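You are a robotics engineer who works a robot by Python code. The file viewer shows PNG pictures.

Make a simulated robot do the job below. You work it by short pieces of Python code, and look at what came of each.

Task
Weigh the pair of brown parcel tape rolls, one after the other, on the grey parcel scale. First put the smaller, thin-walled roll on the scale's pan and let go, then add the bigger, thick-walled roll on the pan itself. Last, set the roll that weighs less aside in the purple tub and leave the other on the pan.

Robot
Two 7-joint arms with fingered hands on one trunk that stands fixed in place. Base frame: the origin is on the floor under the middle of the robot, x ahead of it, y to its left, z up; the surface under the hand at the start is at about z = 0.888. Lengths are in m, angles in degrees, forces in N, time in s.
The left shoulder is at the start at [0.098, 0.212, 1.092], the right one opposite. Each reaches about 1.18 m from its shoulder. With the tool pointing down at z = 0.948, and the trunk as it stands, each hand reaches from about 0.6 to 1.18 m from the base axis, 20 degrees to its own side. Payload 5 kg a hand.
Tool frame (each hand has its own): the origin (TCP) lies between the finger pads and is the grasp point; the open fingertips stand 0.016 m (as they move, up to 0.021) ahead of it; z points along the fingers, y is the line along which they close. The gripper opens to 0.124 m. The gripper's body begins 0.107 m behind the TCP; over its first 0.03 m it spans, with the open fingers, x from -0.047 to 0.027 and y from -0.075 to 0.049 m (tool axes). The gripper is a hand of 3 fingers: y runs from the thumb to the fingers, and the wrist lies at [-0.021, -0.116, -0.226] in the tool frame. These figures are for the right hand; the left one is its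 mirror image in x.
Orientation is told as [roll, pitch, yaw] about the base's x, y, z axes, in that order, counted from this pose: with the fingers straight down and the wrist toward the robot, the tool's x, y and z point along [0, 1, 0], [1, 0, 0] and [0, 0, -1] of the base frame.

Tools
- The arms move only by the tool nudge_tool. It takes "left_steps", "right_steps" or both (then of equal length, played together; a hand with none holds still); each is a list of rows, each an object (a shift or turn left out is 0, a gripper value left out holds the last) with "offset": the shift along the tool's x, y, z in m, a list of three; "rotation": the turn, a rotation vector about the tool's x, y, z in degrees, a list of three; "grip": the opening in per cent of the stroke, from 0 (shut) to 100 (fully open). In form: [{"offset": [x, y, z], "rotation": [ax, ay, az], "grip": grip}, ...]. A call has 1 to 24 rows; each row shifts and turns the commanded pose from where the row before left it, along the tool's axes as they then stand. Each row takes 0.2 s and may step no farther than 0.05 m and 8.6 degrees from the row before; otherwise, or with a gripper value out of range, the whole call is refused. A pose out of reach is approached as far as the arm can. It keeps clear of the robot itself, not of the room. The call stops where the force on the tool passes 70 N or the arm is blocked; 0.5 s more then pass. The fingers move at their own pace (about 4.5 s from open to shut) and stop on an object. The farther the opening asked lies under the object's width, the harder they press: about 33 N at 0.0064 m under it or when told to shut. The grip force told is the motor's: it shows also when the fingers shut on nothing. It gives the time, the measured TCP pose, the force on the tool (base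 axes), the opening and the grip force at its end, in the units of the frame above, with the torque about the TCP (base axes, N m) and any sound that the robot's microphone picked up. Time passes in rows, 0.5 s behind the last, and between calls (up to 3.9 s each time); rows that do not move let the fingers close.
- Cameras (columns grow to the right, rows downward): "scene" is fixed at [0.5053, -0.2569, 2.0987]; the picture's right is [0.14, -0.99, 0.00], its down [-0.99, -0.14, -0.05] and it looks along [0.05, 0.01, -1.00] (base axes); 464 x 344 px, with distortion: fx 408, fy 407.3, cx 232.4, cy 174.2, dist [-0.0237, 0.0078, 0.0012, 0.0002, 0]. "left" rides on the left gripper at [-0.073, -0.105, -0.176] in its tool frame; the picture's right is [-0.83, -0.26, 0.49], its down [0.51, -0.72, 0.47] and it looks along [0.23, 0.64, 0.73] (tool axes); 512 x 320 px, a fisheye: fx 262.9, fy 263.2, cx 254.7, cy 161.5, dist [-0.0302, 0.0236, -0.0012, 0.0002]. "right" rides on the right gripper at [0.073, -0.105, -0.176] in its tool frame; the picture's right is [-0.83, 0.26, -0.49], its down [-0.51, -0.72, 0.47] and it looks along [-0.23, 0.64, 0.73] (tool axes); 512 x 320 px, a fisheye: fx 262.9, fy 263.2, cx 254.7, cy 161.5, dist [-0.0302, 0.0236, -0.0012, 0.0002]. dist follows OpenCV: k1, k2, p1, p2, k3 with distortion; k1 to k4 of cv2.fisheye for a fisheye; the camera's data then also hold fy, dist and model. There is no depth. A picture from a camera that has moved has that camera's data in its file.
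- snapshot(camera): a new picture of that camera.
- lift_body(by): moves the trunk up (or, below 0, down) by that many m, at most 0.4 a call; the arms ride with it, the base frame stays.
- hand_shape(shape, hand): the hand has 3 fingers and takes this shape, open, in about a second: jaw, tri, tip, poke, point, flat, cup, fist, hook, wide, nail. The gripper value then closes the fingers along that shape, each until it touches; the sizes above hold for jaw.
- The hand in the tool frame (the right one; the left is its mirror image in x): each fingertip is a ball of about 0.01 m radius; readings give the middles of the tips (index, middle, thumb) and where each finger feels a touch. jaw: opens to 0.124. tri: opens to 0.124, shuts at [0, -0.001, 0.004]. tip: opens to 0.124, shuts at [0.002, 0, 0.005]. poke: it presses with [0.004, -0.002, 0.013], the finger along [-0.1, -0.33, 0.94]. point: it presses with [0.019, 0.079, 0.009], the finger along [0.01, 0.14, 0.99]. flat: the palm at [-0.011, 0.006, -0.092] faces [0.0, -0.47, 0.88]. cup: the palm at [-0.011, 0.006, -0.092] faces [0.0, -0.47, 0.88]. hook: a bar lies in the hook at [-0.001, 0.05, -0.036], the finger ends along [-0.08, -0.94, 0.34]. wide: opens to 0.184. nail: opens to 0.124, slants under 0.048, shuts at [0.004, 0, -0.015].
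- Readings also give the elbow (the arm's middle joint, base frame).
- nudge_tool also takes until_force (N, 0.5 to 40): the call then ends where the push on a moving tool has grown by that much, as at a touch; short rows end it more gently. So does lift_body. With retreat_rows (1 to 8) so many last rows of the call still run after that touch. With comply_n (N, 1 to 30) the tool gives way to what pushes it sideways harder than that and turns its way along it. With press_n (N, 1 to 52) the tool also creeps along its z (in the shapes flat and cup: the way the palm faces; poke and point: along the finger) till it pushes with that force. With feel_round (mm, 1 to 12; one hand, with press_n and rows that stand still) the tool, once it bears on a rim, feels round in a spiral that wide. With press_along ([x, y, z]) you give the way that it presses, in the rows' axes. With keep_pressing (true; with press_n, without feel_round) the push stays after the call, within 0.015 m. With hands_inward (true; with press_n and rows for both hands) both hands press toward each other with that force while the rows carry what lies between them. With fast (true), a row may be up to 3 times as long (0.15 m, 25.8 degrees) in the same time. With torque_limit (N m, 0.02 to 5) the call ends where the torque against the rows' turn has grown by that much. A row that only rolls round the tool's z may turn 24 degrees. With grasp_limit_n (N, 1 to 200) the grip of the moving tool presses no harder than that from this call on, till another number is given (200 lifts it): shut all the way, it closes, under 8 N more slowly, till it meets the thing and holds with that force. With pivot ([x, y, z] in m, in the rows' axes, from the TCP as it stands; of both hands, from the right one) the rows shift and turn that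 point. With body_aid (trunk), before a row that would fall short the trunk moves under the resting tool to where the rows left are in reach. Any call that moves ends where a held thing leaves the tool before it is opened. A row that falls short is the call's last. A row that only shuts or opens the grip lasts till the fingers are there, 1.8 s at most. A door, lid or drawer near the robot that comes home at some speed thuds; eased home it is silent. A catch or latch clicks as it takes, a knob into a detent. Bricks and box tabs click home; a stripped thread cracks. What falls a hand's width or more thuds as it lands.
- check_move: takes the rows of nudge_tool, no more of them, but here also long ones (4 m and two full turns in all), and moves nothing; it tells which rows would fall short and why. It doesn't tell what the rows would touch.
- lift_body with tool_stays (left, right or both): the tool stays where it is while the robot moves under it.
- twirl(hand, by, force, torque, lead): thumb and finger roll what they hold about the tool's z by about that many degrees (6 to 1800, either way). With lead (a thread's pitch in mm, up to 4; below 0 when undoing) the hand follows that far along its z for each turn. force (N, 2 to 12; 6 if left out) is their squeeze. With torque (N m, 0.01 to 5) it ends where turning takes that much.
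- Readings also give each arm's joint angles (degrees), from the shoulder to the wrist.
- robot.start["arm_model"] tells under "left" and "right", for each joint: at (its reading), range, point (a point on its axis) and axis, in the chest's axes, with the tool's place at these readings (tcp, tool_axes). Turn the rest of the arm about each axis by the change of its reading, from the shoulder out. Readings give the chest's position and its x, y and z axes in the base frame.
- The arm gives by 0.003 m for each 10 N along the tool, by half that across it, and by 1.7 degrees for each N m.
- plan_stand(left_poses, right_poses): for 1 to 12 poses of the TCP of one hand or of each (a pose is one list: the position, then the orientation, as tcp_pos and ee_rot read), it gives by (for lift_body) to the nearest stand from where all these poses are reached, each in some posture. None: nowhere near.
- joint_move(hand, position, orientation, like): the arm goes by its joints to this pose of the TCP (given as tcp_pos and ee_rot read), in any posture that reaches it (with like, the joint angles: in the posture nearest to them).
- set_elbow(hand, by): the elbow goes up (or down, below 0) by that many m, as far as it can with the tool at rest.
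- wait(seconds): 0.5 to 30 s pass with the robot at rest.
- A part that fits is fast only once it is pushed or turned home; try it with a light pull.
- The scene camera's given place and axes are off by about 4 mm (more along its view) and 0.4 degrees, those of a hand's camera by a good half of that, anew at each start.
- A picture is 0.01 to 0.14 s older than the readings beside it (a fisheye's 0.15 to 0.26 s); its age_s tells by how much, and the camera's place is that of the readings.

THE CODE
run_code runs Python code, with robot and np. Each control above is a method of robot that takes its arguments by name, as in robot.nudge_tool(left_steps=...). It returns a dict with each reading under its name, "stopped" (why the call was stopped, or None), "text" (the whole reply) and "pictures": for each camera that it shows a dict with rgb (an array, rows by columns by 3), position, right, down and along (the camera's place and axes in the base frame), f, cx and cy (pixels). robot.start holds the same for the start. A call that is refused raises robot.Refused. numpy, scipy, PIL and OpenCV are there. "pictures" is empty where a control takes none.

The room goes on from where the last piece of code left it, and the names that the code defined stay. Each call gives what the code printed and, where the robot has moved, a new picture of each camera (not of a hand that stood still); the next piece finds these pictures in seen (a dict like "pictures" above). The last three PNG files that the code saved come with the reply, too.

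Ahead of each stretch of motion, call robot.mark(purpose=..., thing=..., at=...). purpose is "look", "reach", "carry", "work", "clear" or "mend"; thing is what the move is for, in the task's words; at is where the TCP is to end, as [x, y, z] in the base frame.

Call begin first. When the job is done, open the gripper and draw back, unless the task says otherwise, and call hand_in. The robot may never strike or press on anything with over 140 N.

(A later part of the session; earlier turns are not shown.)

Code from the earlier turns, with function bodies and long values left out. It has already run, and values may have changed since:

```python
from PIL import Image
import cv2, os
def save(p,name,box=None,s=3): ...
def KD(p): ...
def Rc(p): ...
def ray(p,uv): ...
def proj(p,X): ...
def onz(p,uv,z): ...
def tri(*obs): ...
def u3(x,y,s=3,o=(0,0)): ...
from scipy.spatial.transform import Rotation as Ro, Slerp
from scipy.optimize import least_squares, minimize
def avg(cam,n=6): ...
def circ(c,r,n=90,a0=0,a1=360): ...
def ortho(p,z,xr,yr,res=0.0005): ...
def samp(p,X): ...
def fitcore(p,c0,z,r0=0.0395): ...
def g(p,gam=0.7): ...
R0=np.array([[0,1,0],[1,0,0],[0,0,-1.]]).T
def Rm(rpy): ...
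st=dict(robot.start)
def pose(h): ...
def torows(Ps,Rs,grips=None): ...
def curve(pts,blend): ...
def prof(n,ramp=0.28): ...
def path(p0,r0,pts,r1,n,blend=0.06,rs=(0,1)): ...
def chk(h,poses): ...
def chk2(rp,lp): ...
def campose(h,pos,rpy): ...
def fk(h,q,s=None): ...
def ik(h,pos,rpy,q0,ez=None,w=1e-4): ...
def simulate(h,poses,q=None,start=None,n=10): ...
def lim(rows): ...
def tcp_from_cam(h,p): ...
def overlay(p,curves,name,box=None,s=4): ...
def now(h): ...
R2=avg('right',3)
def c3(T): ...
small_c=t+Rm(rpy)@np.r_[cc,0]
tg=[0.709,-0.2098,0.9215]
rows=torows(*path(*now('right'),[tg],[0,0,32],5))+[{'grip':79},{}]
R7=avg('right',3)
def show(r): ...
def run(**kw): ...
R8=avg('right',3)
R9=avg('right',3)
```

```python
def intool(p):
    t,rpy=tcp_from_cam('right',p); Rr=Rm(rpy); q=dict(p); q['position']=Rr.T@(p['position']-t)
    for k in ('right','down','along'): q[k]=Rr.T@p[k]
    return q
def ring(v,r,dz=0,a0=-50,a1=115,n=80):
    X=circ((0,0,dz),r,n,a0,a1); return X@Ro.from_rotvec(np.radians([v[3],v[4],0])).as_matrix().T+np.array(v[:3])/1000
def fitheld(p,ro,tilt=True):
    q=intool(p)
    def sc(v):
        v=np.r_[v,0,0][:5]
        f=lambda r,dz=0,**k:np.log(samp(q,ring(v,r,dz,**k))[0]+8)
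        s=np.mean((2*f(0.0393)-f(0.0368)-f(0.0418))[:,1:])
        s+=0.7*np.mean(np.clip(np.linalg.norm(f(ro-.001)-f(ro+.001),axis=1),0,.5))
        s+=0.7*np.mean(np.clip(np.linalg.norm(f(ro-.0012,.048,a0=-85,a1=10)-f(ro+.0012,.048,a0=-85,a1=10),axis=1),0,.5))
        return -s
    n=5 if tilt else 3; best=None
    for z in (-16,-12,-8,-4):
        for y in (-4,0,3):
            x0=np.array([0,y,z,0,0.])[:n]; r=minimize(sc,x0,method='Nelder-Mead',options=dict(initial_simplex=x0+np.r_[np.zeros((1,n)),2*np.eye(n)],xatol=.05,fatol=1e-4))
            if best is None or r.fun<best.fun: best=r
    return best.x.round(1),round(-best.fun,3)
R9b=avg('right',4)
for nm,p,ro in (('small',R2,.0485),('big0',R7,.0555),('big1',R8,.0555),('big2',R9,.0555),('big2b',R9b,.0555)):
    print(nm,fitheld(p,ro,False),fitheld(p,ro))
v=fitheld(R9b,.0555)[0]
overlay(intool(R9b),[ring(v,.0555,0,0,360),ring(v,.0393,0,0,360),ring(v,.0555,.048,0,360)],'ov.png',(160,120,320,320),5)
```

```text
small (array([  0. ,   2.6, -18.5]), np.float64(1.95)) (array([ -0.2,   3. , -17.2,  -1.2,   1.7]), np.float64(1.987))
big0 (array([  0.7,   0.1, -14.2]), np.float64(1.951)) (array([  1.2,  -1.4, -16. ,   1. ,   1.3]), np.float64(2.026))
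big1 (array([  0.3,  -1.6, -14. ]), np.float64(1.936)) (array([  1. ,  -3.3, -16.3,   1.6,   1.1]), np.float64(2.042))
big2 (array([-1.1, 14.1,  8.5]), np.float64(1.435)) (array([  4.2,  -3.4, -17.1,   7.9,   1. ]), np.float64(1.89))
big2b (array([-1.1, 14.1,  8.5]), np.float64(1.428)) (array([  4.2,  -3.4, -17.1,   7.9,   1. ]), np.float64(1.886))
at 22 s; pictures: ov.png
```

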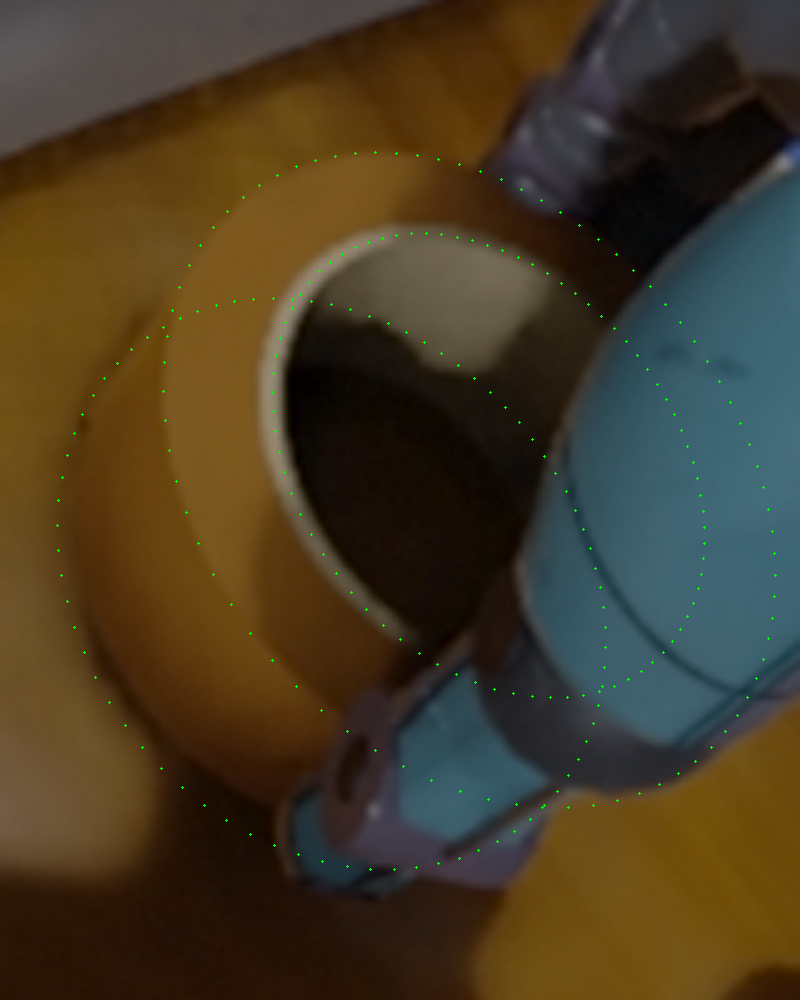

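```python
def fitheld(p,ro,starts=None,H=0.048):
    q=intool(p)
    def sc(v):
        f=lambda r,dz=0,**k:np.log(samp(q,ring(v,r,dz,**k))[0]+8)
        s=np.mean((2*f(0.0393)-f(0.0368)-f(0.0418))[:,1:])
        s+=1.0*np.mean(np.clip(np.linalg.norm(f(ro-.001)-f(ro+.001),axis=1),0,.5))
        s+=1.0*np.mean(np.clip(np.linalg.norm(f(ro-.0012,H,a0=-85,a1=10)-f(ro+.0012,H,a0=-85,a1=10),axis=1),0,.5))
        s+=1.0*np.mean(np.clip((f(.038,H-.002,a0=85,a1=150)-f(.038,H+.002,a0=85,a1=150)).sum(1)/1.7,-.5,.5))
        return -s
    rng=np.random.default_rng(0); out=[]
    for i in range(24):
        x0=np.array([0,1,-10,0,0.])+rng.normal(size=5)*[1,1.5,3,3,3]
        r=minimize(sc,x0,method='Nelder-Mead',options=dict(initial_simplex=x0+np.r_[np.zeros((1,5)),1.*np.eye(5)],xatol=.05,fatol=1e-4))
        out.append((round(-r.fun,3),r.x.round(1).tolist()))
    out.sort(reverse=True); return out
for nm,p in (('big1',R8),('big2',R9b)):
    o=fitheld(p,.0555); print(nm,o[:4])
v=np.array(o[0][1])
overlay(intool(R9b),[ring(v,.0555,0,0,360),ring(v,.0393,0,0,360),ring(v,.0555,.048,0,360),ring(v,.038,.048,0,360)],'ov.png',(160,120,320,320),5)
L9=avg('left',5); save(g(L9,0.55),'l9.png',box=(432,70,512,180),s=9)
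```

```text
big1 [(np.float64(2.505), [0.8, -2.6, -15.5, 1.2, 0.8]), (np.float64(2.505), [0.8, -2.7, -15.5, 1.2, 0.8]), (np.float64(2.505), [0.7, -2.2, -14.8, 1.0, 0.9]), (np.float64(2.505), [0.7, -2.2, -14.8, 0.9, 0.9])]
big2 [(np.float64(2.392), [2.6, 2.2, -9.3, 5.3, 0.0]), (np.float64(2.392), [2.6, 2.2, -9.3, 5.2, 0.1]), (np.float64(2.392), [2.6, 2.2, -9.3, 5.2, 0.0]), (np.float64(2.392), [2.6, 2.1, -9.3, 5.2, 0.1])]
at 22 s; pictures: ov.png, l9.png
```

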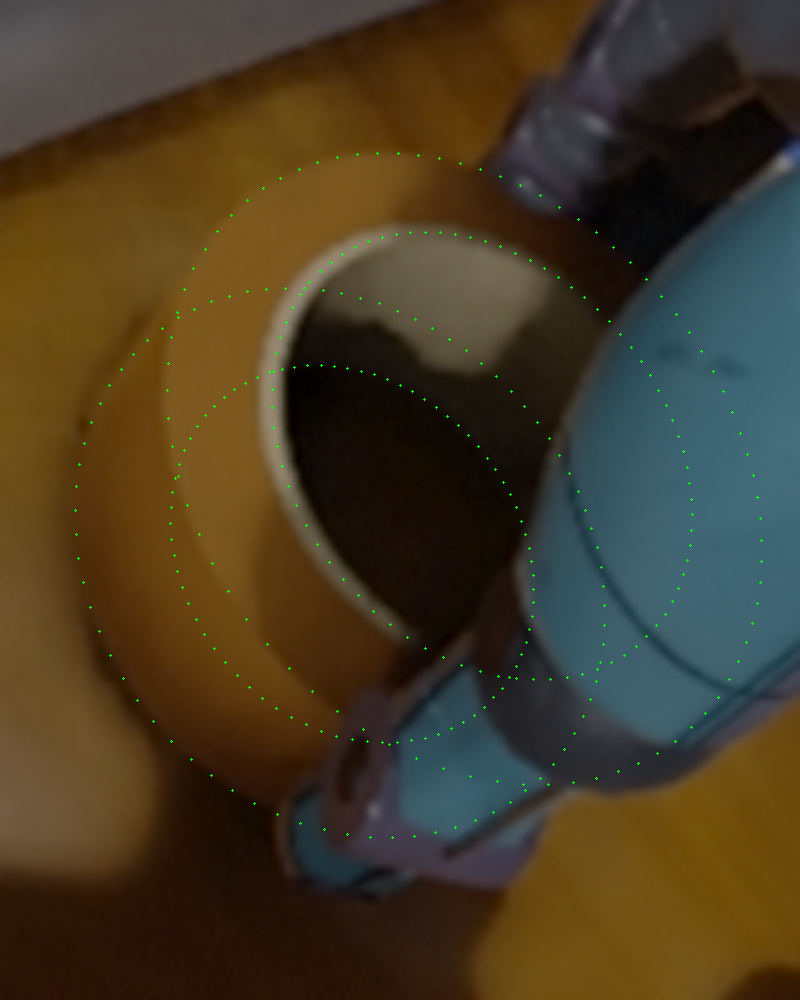

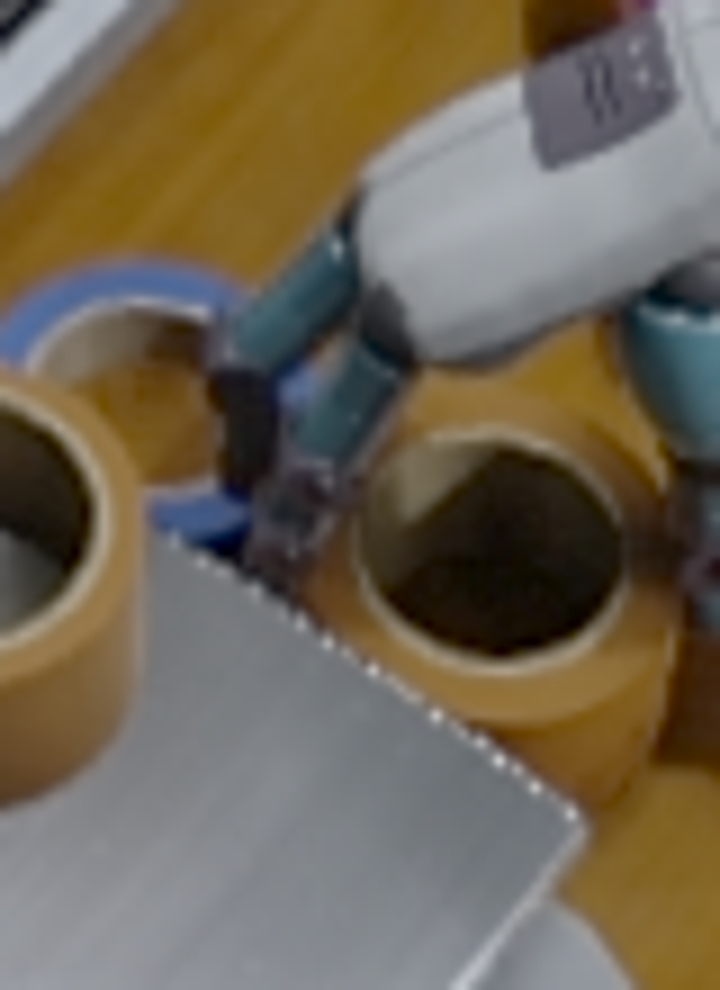

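```python
old=np.array(st['right_touch'],float)
show(robot.wait(seconds=0.5))
t,rpy=now('right')
tg=[0.712,0.048,1.052]
rows=torows(*path(t,rpy,[[0.705,-0.214,1.115],[tg[0]-0.004,tg[1],1.115],tg],[0,0,45],19,blend=[0.06,0.04],rs=(0.3,0.85)))
print(lim(rows)); tx=robot.check_move(right_steps=rows)['text']; print(tx)
print(path(t,rpy,[[0.705,-0.214,1.115],[tg[0]-0.004,tg[1],1.115],tg],[0,0,45],19,blend=[0.06,0.04])[0])
```

```text
time: 22.2
right_tcp_pos: [0.7106, -0.2133, 0.9406]
right_ee_rot: [-0.4, -0.4, 32.0]
right_wrist_force: [0.1, 0.0, -1.4]
right_mean force: [0.18, -0.01, -1.86]
right_torque: [0.02, -0.02, 0.01]
right_opening: 0.106
right_gripper_force: 24.0
right_shape: jaw
right_fingertips: [[0.0076, 0.0614, 0.0058], [-0.0166, 0.0593, 0.0046], [-0.0002, -0.0626, 0.0037]]
right_touch: [[0.008, 0.0557, -0.0028], [-0.0135, 0.0519, 0.0044], [0.0007, -0.0554, -0.0004]]
right_joint angles: [-17.5, 120.1, 55.1, 118.1, 87.5, -45.7, 27.6]
right_elbow: [0.3205, -0.6113, 1.2338]
(np.float64(0.0337), np.float64(1.74))
every row is in reach
right fingertips at the last pose, as now bent (base frame): [[0.749, 0.099, 1.047], [0.764, 0.08, 1.048], [0.667, 0.005, 1.049]]
[[ 0.7117 -0.2127  0.9403]
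 [ 0.7116 -0.2128  0.9434]
 [ 0.7112 -0.2128  0.9529]
 [ 0.7106 -0.2129  0.9688]
 [ 0.7098 -0.2131  0.9909]
 [ 0.7087 -0.2133  1.0195]
 [ 0.7074 -0.2136  1.0532]
 [ 0.7062 -0.2081  1.0862]
 [ 0.7055 -0.1849  1.1095]
 [ 0.7057 -0.1519  1.115 ]
 [ 0.7061 -0.1181  1.115 ]
 [ 0.7065 -0.0844  1.115 ]
 [ 0.7069 -0.0507  1.115 ]
 [ 0.7073 -0.0169  1.115 ]
 [ 0.7077  0.0168  1.1144]
 [ 0.7088  0.0411  1.1013]
 [ 0.7102  0.0478  1.0805]
 [ 0.7112  0.048   1.0647]
 [ 0.7118  0.048   1.0552]
 [ 0.712   0.048   1.052 ]]
at 22 s; pictures: scene
```

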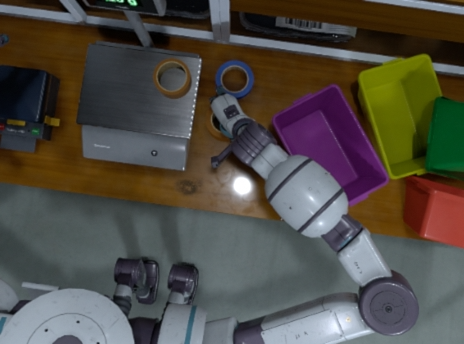

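```python
R10=avg('right',5)
o=fitheld(R10,.0555); print(o[:3])
a=np.clip(g(R9b)['rgb'],0,255)[120:320,160:320]; b=np.clip(g(R10)['rgb'],0,255)[120:320,160:320]
im=np.hstack([a,b,np.clip(128+4*(b-a),0,255)]).astype(np.uint8)
Image.fromarray(cv2.resize(im,None,fx=3.2,fy=3.2,interpolation=cv2.INTER_CUBIC)).save('d.png')
```

```text
[(np.float64(2.454), [2.5, 1.2, -10.3, 5.4, 1.5]), (np.float64(2.454), [2.5, 1.1, -10.4, 5.3, 1.6]), (np.float64(2.454), [2.5, 1.1, -10.4, 5.3, 1.5])]
at 22 s; pictures: d.png
```

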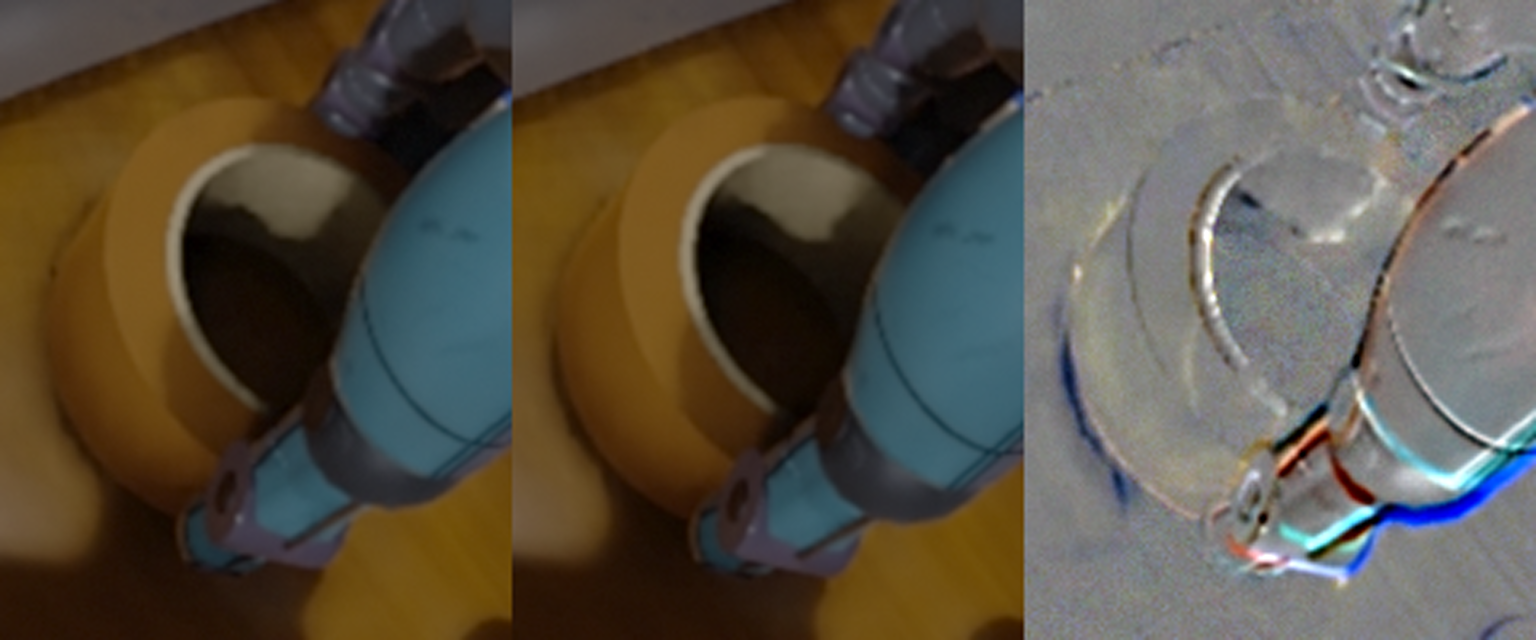

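```python
t,rpy=now('right')
rt=Ro.from_matrix(Rm([0,0,45])@Ro.from_rotvec([-4,0,0],degrees=True).as_matrix()@R0.T).as_euler('xyz',degrees=True); print(rt)
tg=[0.712,0.052,1.048]
rows=torows(*path(t,rpy,[[0.705,-0.214,1.115],[tg[0]-0.004,tg[1],1.115],tg],rt,19,blend=[0.06,0.04],rs=(0.3,0.85)))
print(lim(rows)); tx=robot.check_move(right_steps=rows+[{'offset':(Rm(rt).T@[0,0,-0.02]).tolist()}])['text']; print(tx)
if tx.startswith('every'):
    robot.mark(purpose='carry',thing='bigger, thick-walled roll onto the scale\'s pan',at=[0.712,0.052,1.033])
    r=run(right_steps=rows)
    R11,L11=avg('right',3),avg('left',3); save(g(R11),'r11.png',s=3); save(g(L11),'l11.png',box=(256,0,512,320),s=4); print(now('right'))
    print(fitheld(R11,.0555)[:2])
```

```text
[ 0. -4. 45.]
(np.float64(0.0343), np.float64(1.81))
every row is in reach
right fingertips at the last pose, as now bent (base frame): [[0.75, 0.104, 1.027], [0.765, 0.084, 1.028], [0.667, 0.01, 1.021]]
time: 26.5
right_tcp_pos: [0.7129, 0.0548, 1.0484]
right_ee_rot: [-0.1, -4.1, 44.8]
right_wrist_force: [0.5, 0.5, -1.7]
right_torque: [0.0, -0.01, 0.0]
right_opening: 0.106
right_gripper_force: 24.1
right_shape: jaw
right_fingertips: [[0.0076, 0.0614, 0.0058], [-0.0166, 0.0593, 0.0046], [-0.0002, -0.0626, 0.0037]]
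right_touch: [[0.0078, 0.0548, -0.0033], [-0.0148, 0.0518, 0.0041], [0.0006, -0.0544, -0.0006]]
right_joint angles: [-20.5, 145.7, 70.8, 110.3, 93.8, -46.0, 35.0]
right_elbow: [0.4455, -0.4526, 1.3097]
right joints allow a turn about the tool's z of: [20.0, -40.0]
(array([0.7124, 0.0545, 1.0474]), array([ 0.0252, -3.9552, 44.9157]))
[(np.float64(2.09), [2.4, -0.2, -12.9, 4.7, -0.0]), (np.float64(2.089), [2.4, -0.2, -12.8, 4.7, -0.0])]
at 26 s; pictures: scene, right, r11.png, l11.png
```

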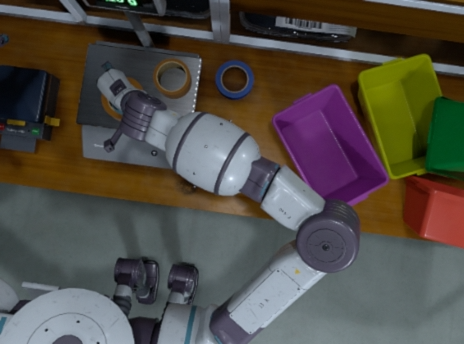

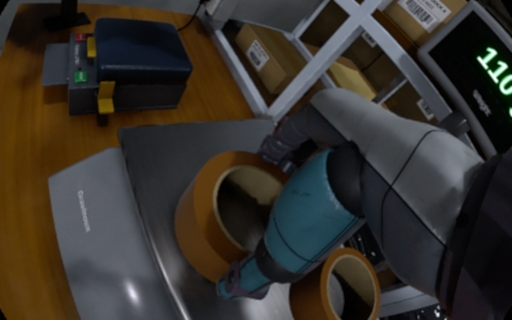

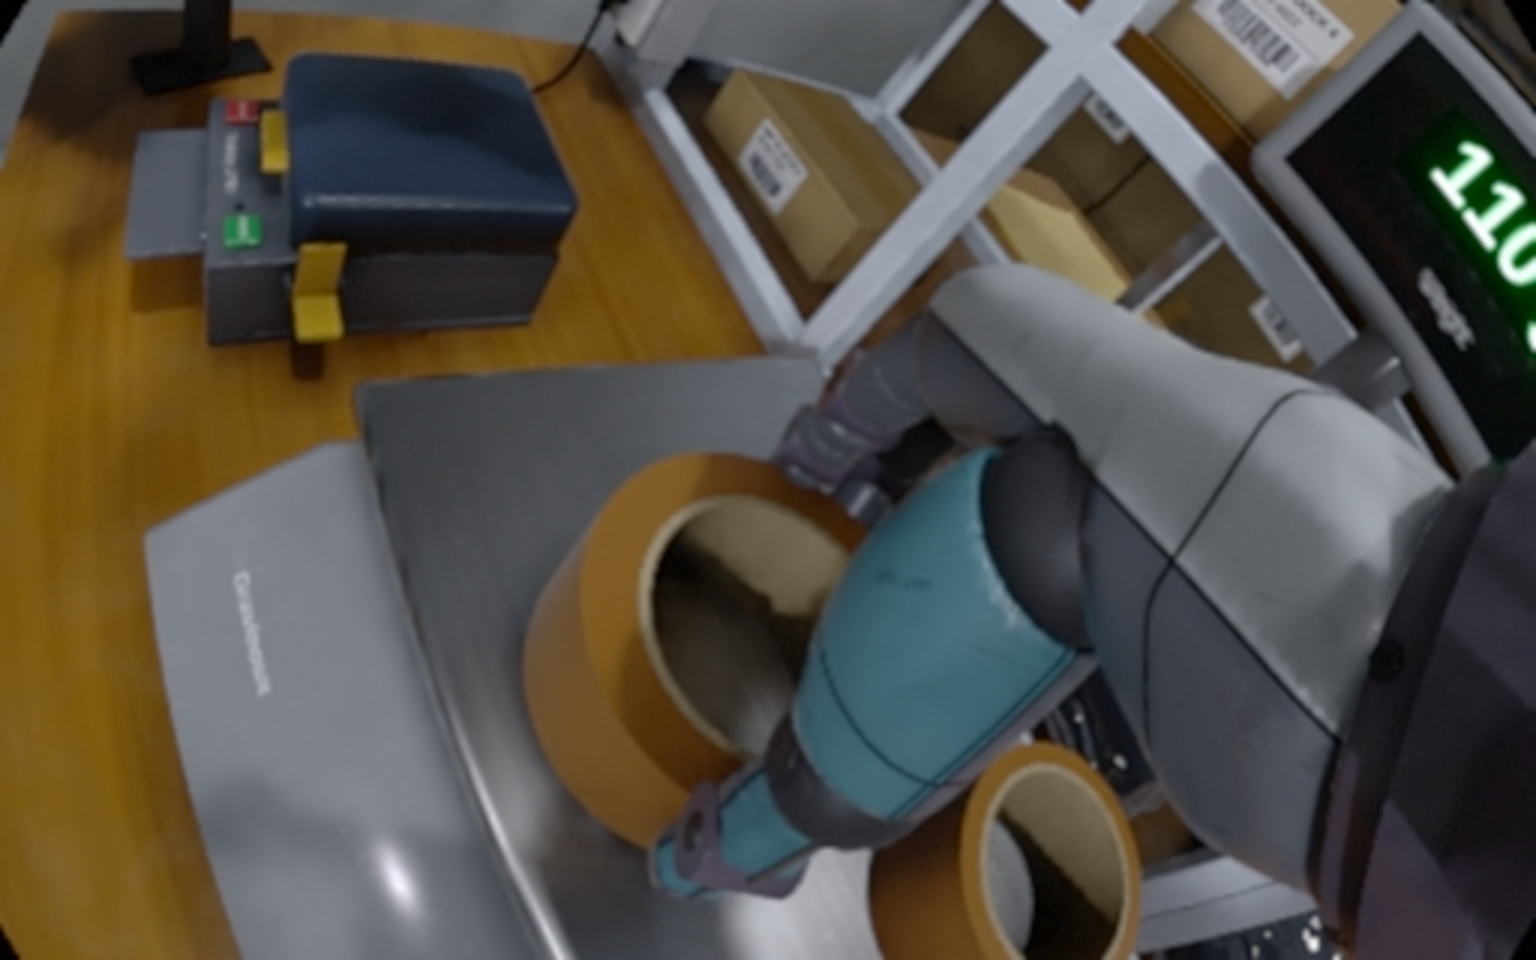

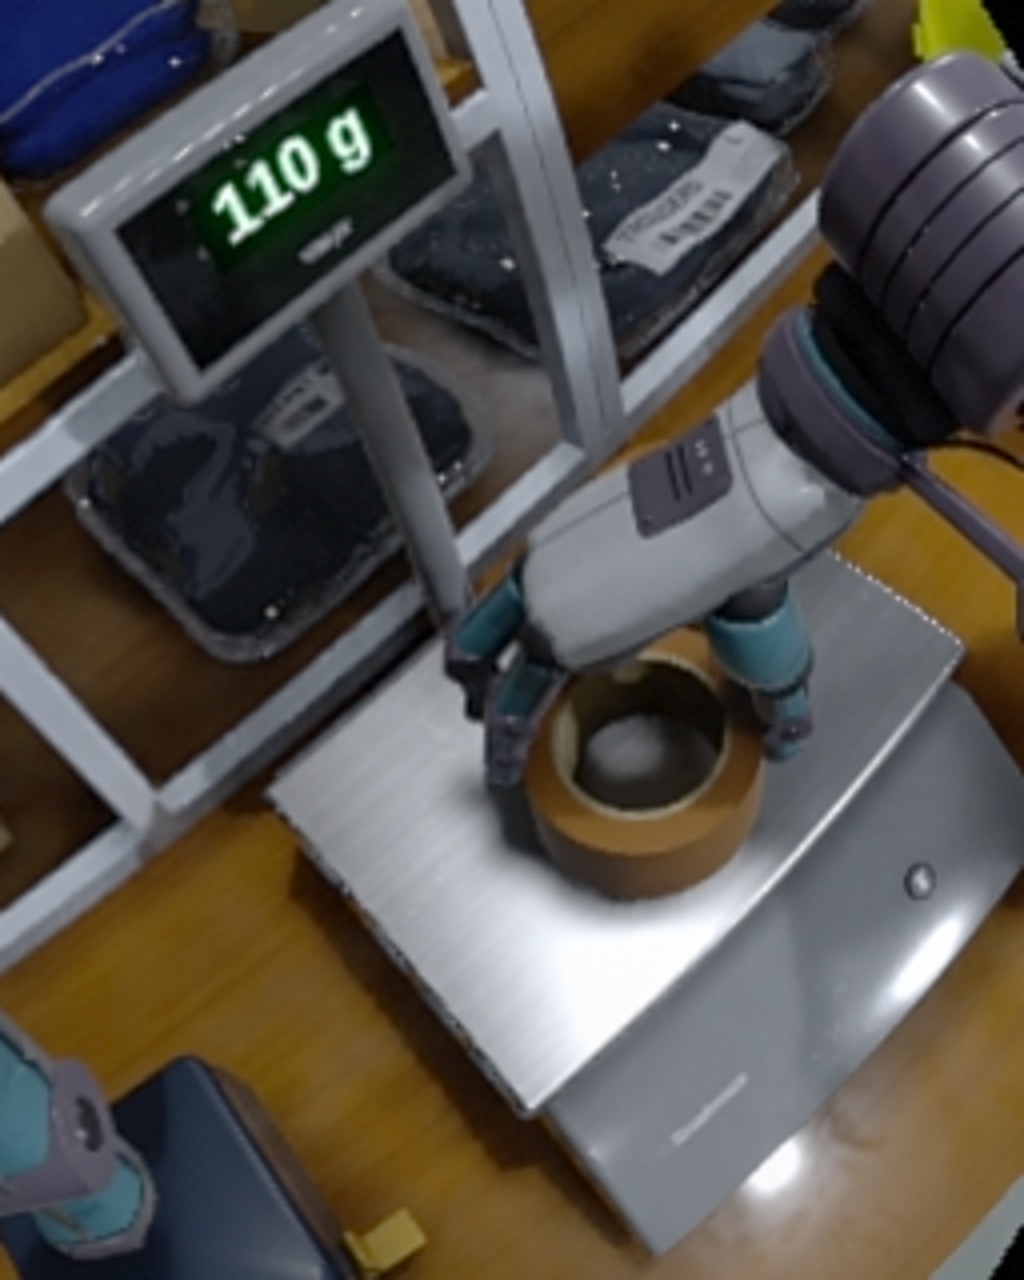

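```python
t,rpy=now('right'); dn=Rm(rpy).T@[0,0,-1.]
rows=[{'offset':(dn*d).tolist()} for d in [0.005,0.004,0.003]+[0.0015]*9]
r=run(right_steps=rows,until_force=3.0)
L12=avg('left',2); save(g(L12),'l12.png',box=(256,0,512,260),s=4); print(now('right'))
```

```text
time: 28.6
right_tcp_pos: [0.7117, 0.0545, 1.0346]
right_ee_rot: [-0.1, -4.2, 44.8]
right_wrist_force: [0.3, 0.3, -0.2]
right_torque: [0.04, -0.09, 0.0]
right_opening: 0.1065
right_gripper_force: 24.0
right_shape: jaw
right_fingertips: [[0.0076, 0.0614, 0.0058], [-0.0152, 0.0591, 0.0058], [-0.0001, -0.0636, 0.0036]]
right_touch: [[0.0078, 0.0548, -0.0035], [-0.0127, 0.0522, 0.005], [0.0004, -0.0546, 0.0003]]
right_joint angles: [-20.9, 145.7, 69.8, 111.2, 91.9, -44.8, 36.4]
right_elbow: [0.4499, -0.4535, 1.3068]
right joints allow a turn about the tool's z of: [20.0, -50.0]
stopped in row 8 (right hand): the force on the tool changed by as much as was asked; the commanded pose now lies on the row's line, as far along as the tool got
(array([0.7101, 0.0547, 1.0324]), array([ 0.0122, -4.0248, 44.9109]))
at 29 s; pictures: scene, right, l12.png
```

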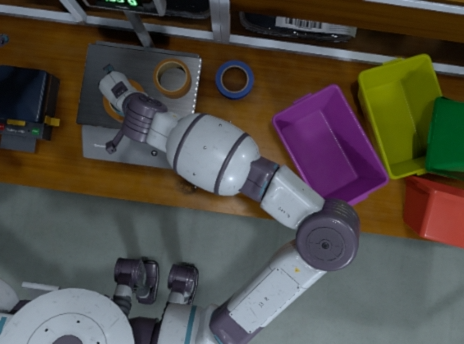

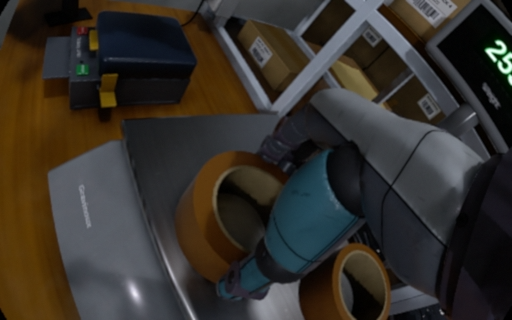

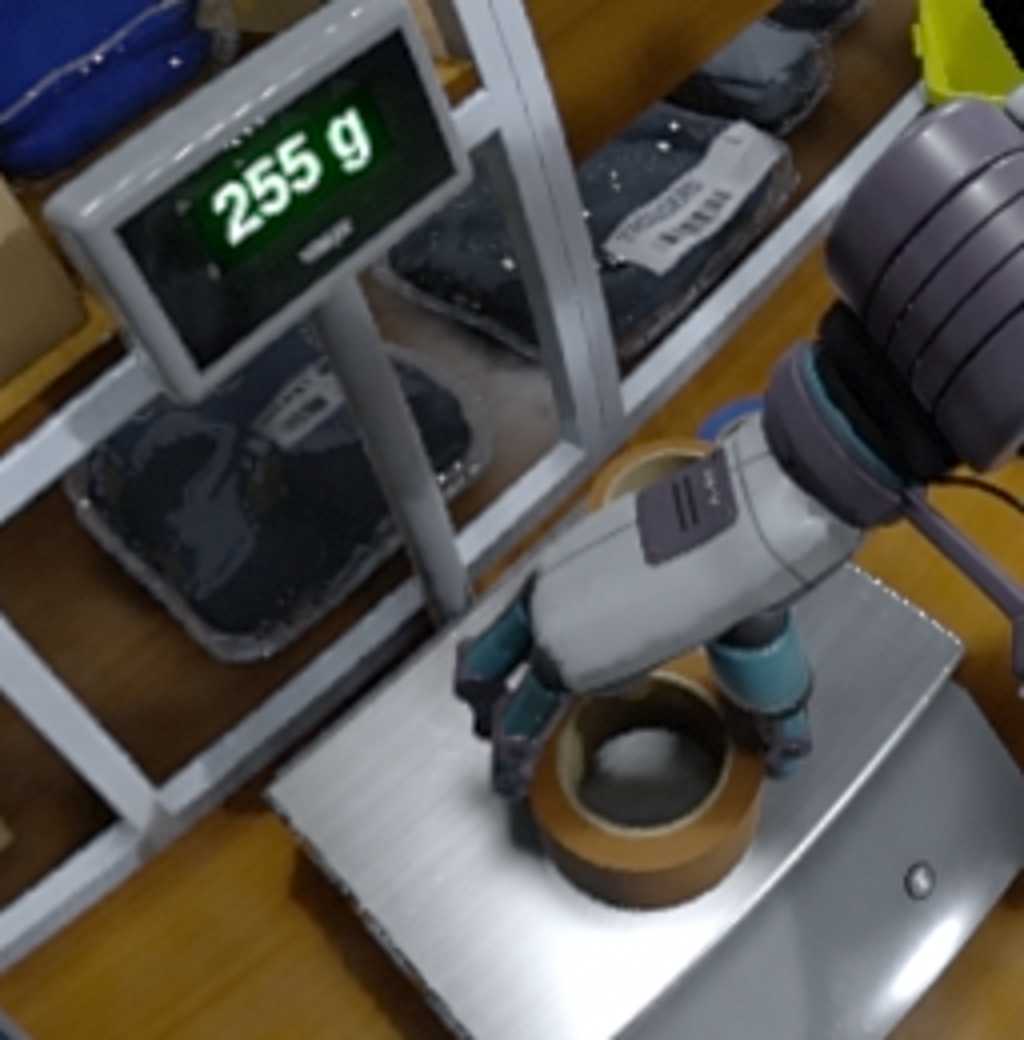

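```python
t,rpy=now('right'); up=t+[0,0,0.05]
robot.mark(purpose='clear',thing='bigger, thick-walled roll on the pan',at=up.round(3).tolist())
r=run(right_steps=[{'grip':100},{}]+torows(*path(t,rpy,[up],rpy,4)))
L13=avg('left',3); R13=avg('right',3); save(g(L13),'l13.png',box=(256,0,512,260),s=4); print(now('right'))
print(fitcore(R13,(0.71,0.055),1.041,0.039),fitcore(R13,small_c,1.041,0.039))
```

```text
time: 31.4
right_tcp_pos: [0.7111, 0.0528, 1.084]
right_ee_rot: [-0.1, -4.1, 44.8]
right_wrist_force: [0.7, -0.2, -0.3]
right_torque: [0.0, -0.02, -0.01]
right_opening: 0.1174
right_gripper_force: 0.0
right_shape: jaw
right_fingertips: [[0.0093, 0.0706, 0.0035], [-0.0162, 0.0706, 0.0051], [0.0, -0.0721, 0.0021]]
right_joint angles: [-18.1, 145.8, 71.9, 108.6, 98.3, -47.8, 32.2]
right_elbow: [0.4416, -0.4536, 1.3252]
right joints allow a turn about the tool's z of: [20.0, -40.0]
(array([0.7106, 0.0531, 1.083 ]), array([ 0.0759, -3.9233, 44.8278]))
(array([0.7089, 0.0571, 0.039 ]), np.float64(34.8)) (array([ 0.7868, -0.0564,  0.0386]), np.float64(41.5))
at 32 s; pictures: scene, right, l13.png
```

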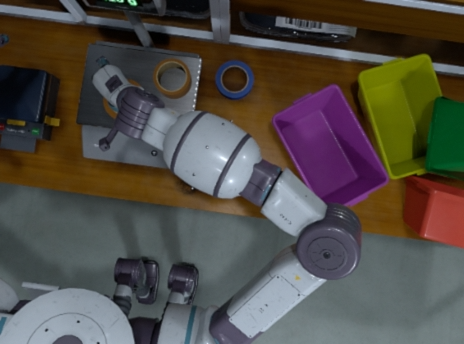

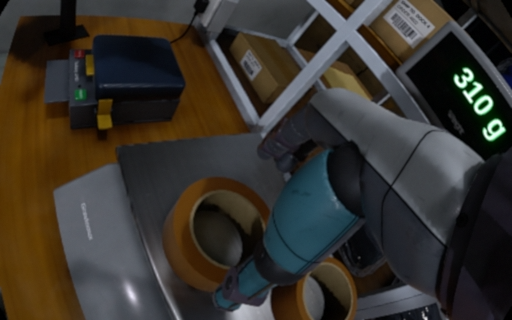

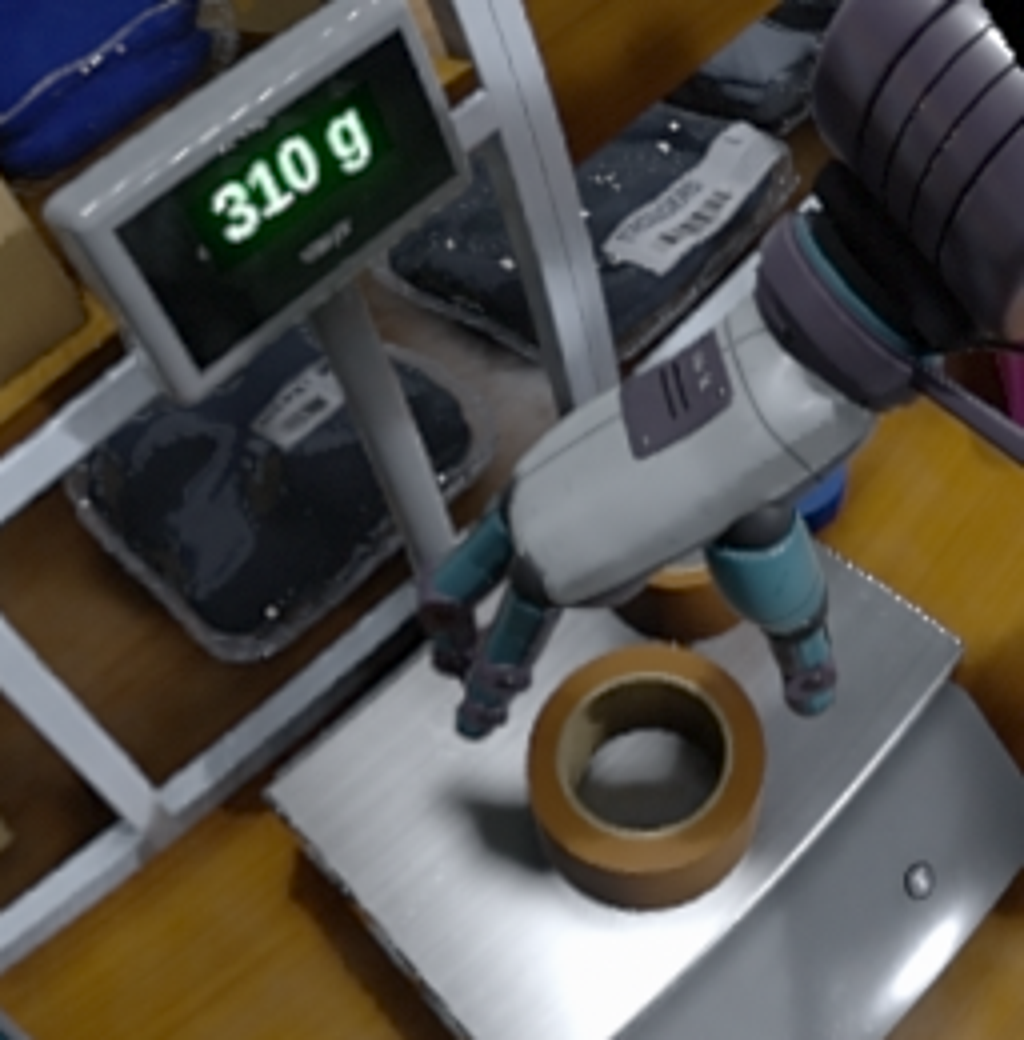

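```python
t,rpy=now('right')
tg=[0.7878,-0.056,1.026]
rows=torows(*path(t,rpy,[[tg[0],tg[1],1.088],tg],[0,0,35],10,blend=[0.05],rs=(0,0.7)))+[{},{'grip':68},{},{}]
print(lim(rows)); tx=robot.check_move(right_steps=rows)['text']; print(tx)
if tx.startswith('every'):
    robot.mark(purpose='reach',thing='the roll that weighs less (smaller, thin-walled roll)',at=tg)
    r=run(right_steps=rows,grasp_limit_n=20)
    L14=avg('left',3); R14=avg('right',3); save(g(L14),'l14.png',box=(256,0,512,260),s=4); print(now('right'))
    print(fitheld(R14,.0485)[:2])
```

```text
(np.float64(0.0244), np.float64(2.1))
every row is in reach
right fingertips at the last pose, as now bent (base frame): [[0.842, -0.007, 1.023], [0.856, -0.027, 1.022], [0.73, -0.096, 1.025]]
time: 38.3
right_tcp_pos: [0.7874, -0.0553, 1.0264]
right_ee_rot: [-0.2, 0.1, 35.1]
right_wrist_force: [-1.7, 0.7, -0.1]
right_mean force: [-0.18, -0.24, 0.13]
right_torque: [-0.05, 0.03, -0.04]
right_opening: 0.0937
right_gripper_force: 20.1
right_shape: jaw
right_fingertips: [[0.0088, 0.0607, 0.006], [-0.0167, 0.057, 0.0051], [0.0005, -0.0534, 0.004]]
right_touch: [[0.0089, 0.0501, -0.0163], [-0.0148, 0.05, 0.0046], [0.0003, -0.0452, 0.0037]]
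right_joint angles: [-22.0, 140.8, 66.9, 102.3, 96.6, -50.1, 28.6]
right_elbow: [0.4354, -0.4904, 1.288]
right joints allow a turn about the tool's z of: [50.0, -70.0]
(array([ 0.7871, -0.0541,  1.0273]), array([-0.0614,  0.2211, 35.1966]))
[(np.float64(2.099), [-1.7, 3.9, -16.7, -2.3, -0.5]), (np.float64(2.082), [-1.4, 3.0, -18.0, -1.9, -0.7])]
at 38 s; pictures: scene, right, l14.png
```

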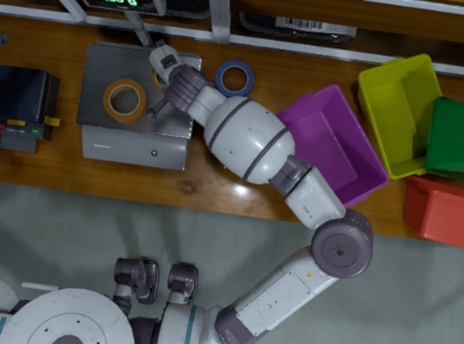

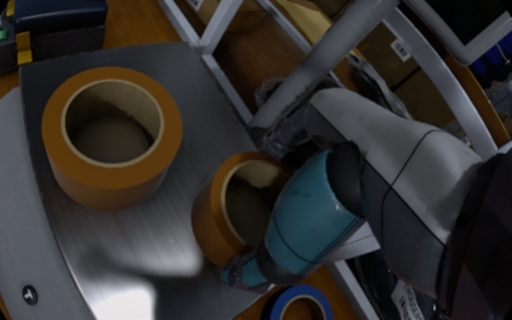

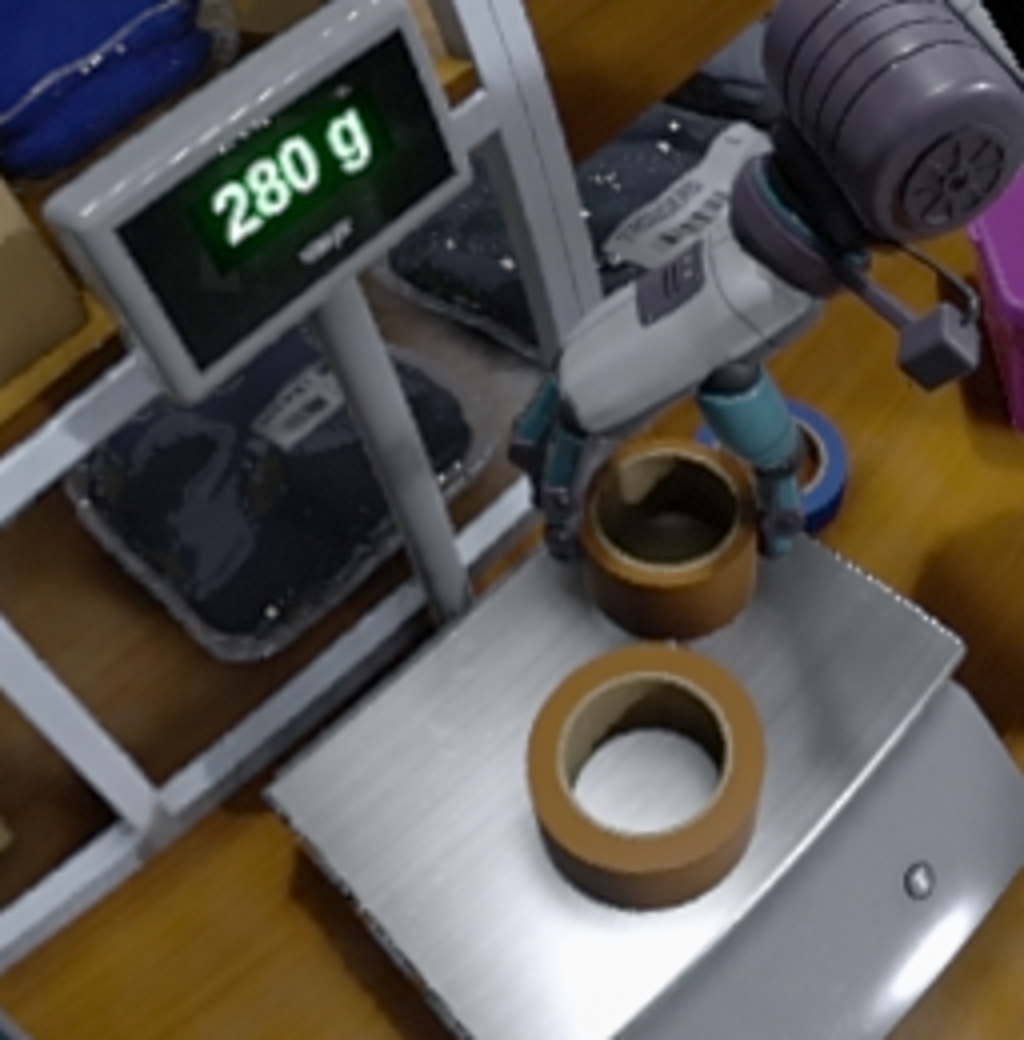

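```python
t,rpy=now('right')
tg=[0.663,-0.500,0.942]
Ps,Rs=path(t,rpy,[[0.785,-0.058,1.105],[tg[0],tg[1],1.115],tg],[0,0,36],22,blend=[0.06,0.075],rs=(0.1,0.7))
rows=torows(Ps,Rs)
print(lim(rows)); tx=robot.check_move(right_steps=rows)['text']; print(tx)
q=np.array(st['right_joint angles'],float)
for a,b in zip(Ps[1:],Rs[1:]): q,e,el=ik('right',a,b,q,w=3e-3)
print(q,el)
if tx.startswith('every') and el[2]>1.08:
    robot.mark(purpose='carry',thing='the roll that weighs less into the purple tub',at=[0.663,-0.5,0.925])
    r=run(right_steps=rows)
    R15,L15=avg('right',3),avg('left',3); save(g(R15),'r15.png',s=3); save(g(L15),'l15.png',box=(256,0,512,260),s=4); print(now('right'))
    print(fitheld(R15,.0485)[:2])
```

```text
(np.float64(0.0416), np.float64(0.09))
every row is in reach
right fingertips at the last pose, as now bent (base frame): [[0.708, -0.458, 0.935], [0.72, -0.48, 0.936], [0.622, -0.532, 0.937]]
[-19.8516  92.9225  63.6631 105.4599 105.7174 -61.9878 -20.0739] [ 0.1547 -0.6882  1.1104]
time: 43.1
right_tcp_pos: [0.6658, -0.4982, 0.9403]
right_ee_rot: [-0.1, -0.3, 35.6]
right_wrist_force: [-0.1, -0.1, -0.6]
right_torque: [0.0, 0.01, 0.0]
right_opening: 0.0929
right_gripper_force: 19.8
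right_shape: jaw
right_fingertips: [[0.008, 0.0599, 0.0067], [-0.0157, 0.0577, 0.0055], [-0.0001, -0.0515, 0.0044]]
right_touch: [[0.009, 0.051, -0.0155], [-0.0128, 0.0513, 0.0053], [0.0015, -0.044, 0.0042]]
right_joint angles: [-16.8, 93.3, 60.0, 105.2, 105.7, -60.9, -20.0]
right_elbow: [0.1565, -0.687, 1.1136]
right joints allow a turn about the tool's z of: [180.0, -160.0]
(array([ 0.6662, -0.4999,  0.9393]), array([ 0.0398, -0.3151, 35.6315]))
[(np.float64(2.83), [-2.0, 5.3, -15.0, -1.7, 3.9]), (np.float64(2.83), [-2.0, 5.3, -15.0, -1.7, 3.9])]
at 43 s; pictures: scene, right, r15.png, l15.png
```

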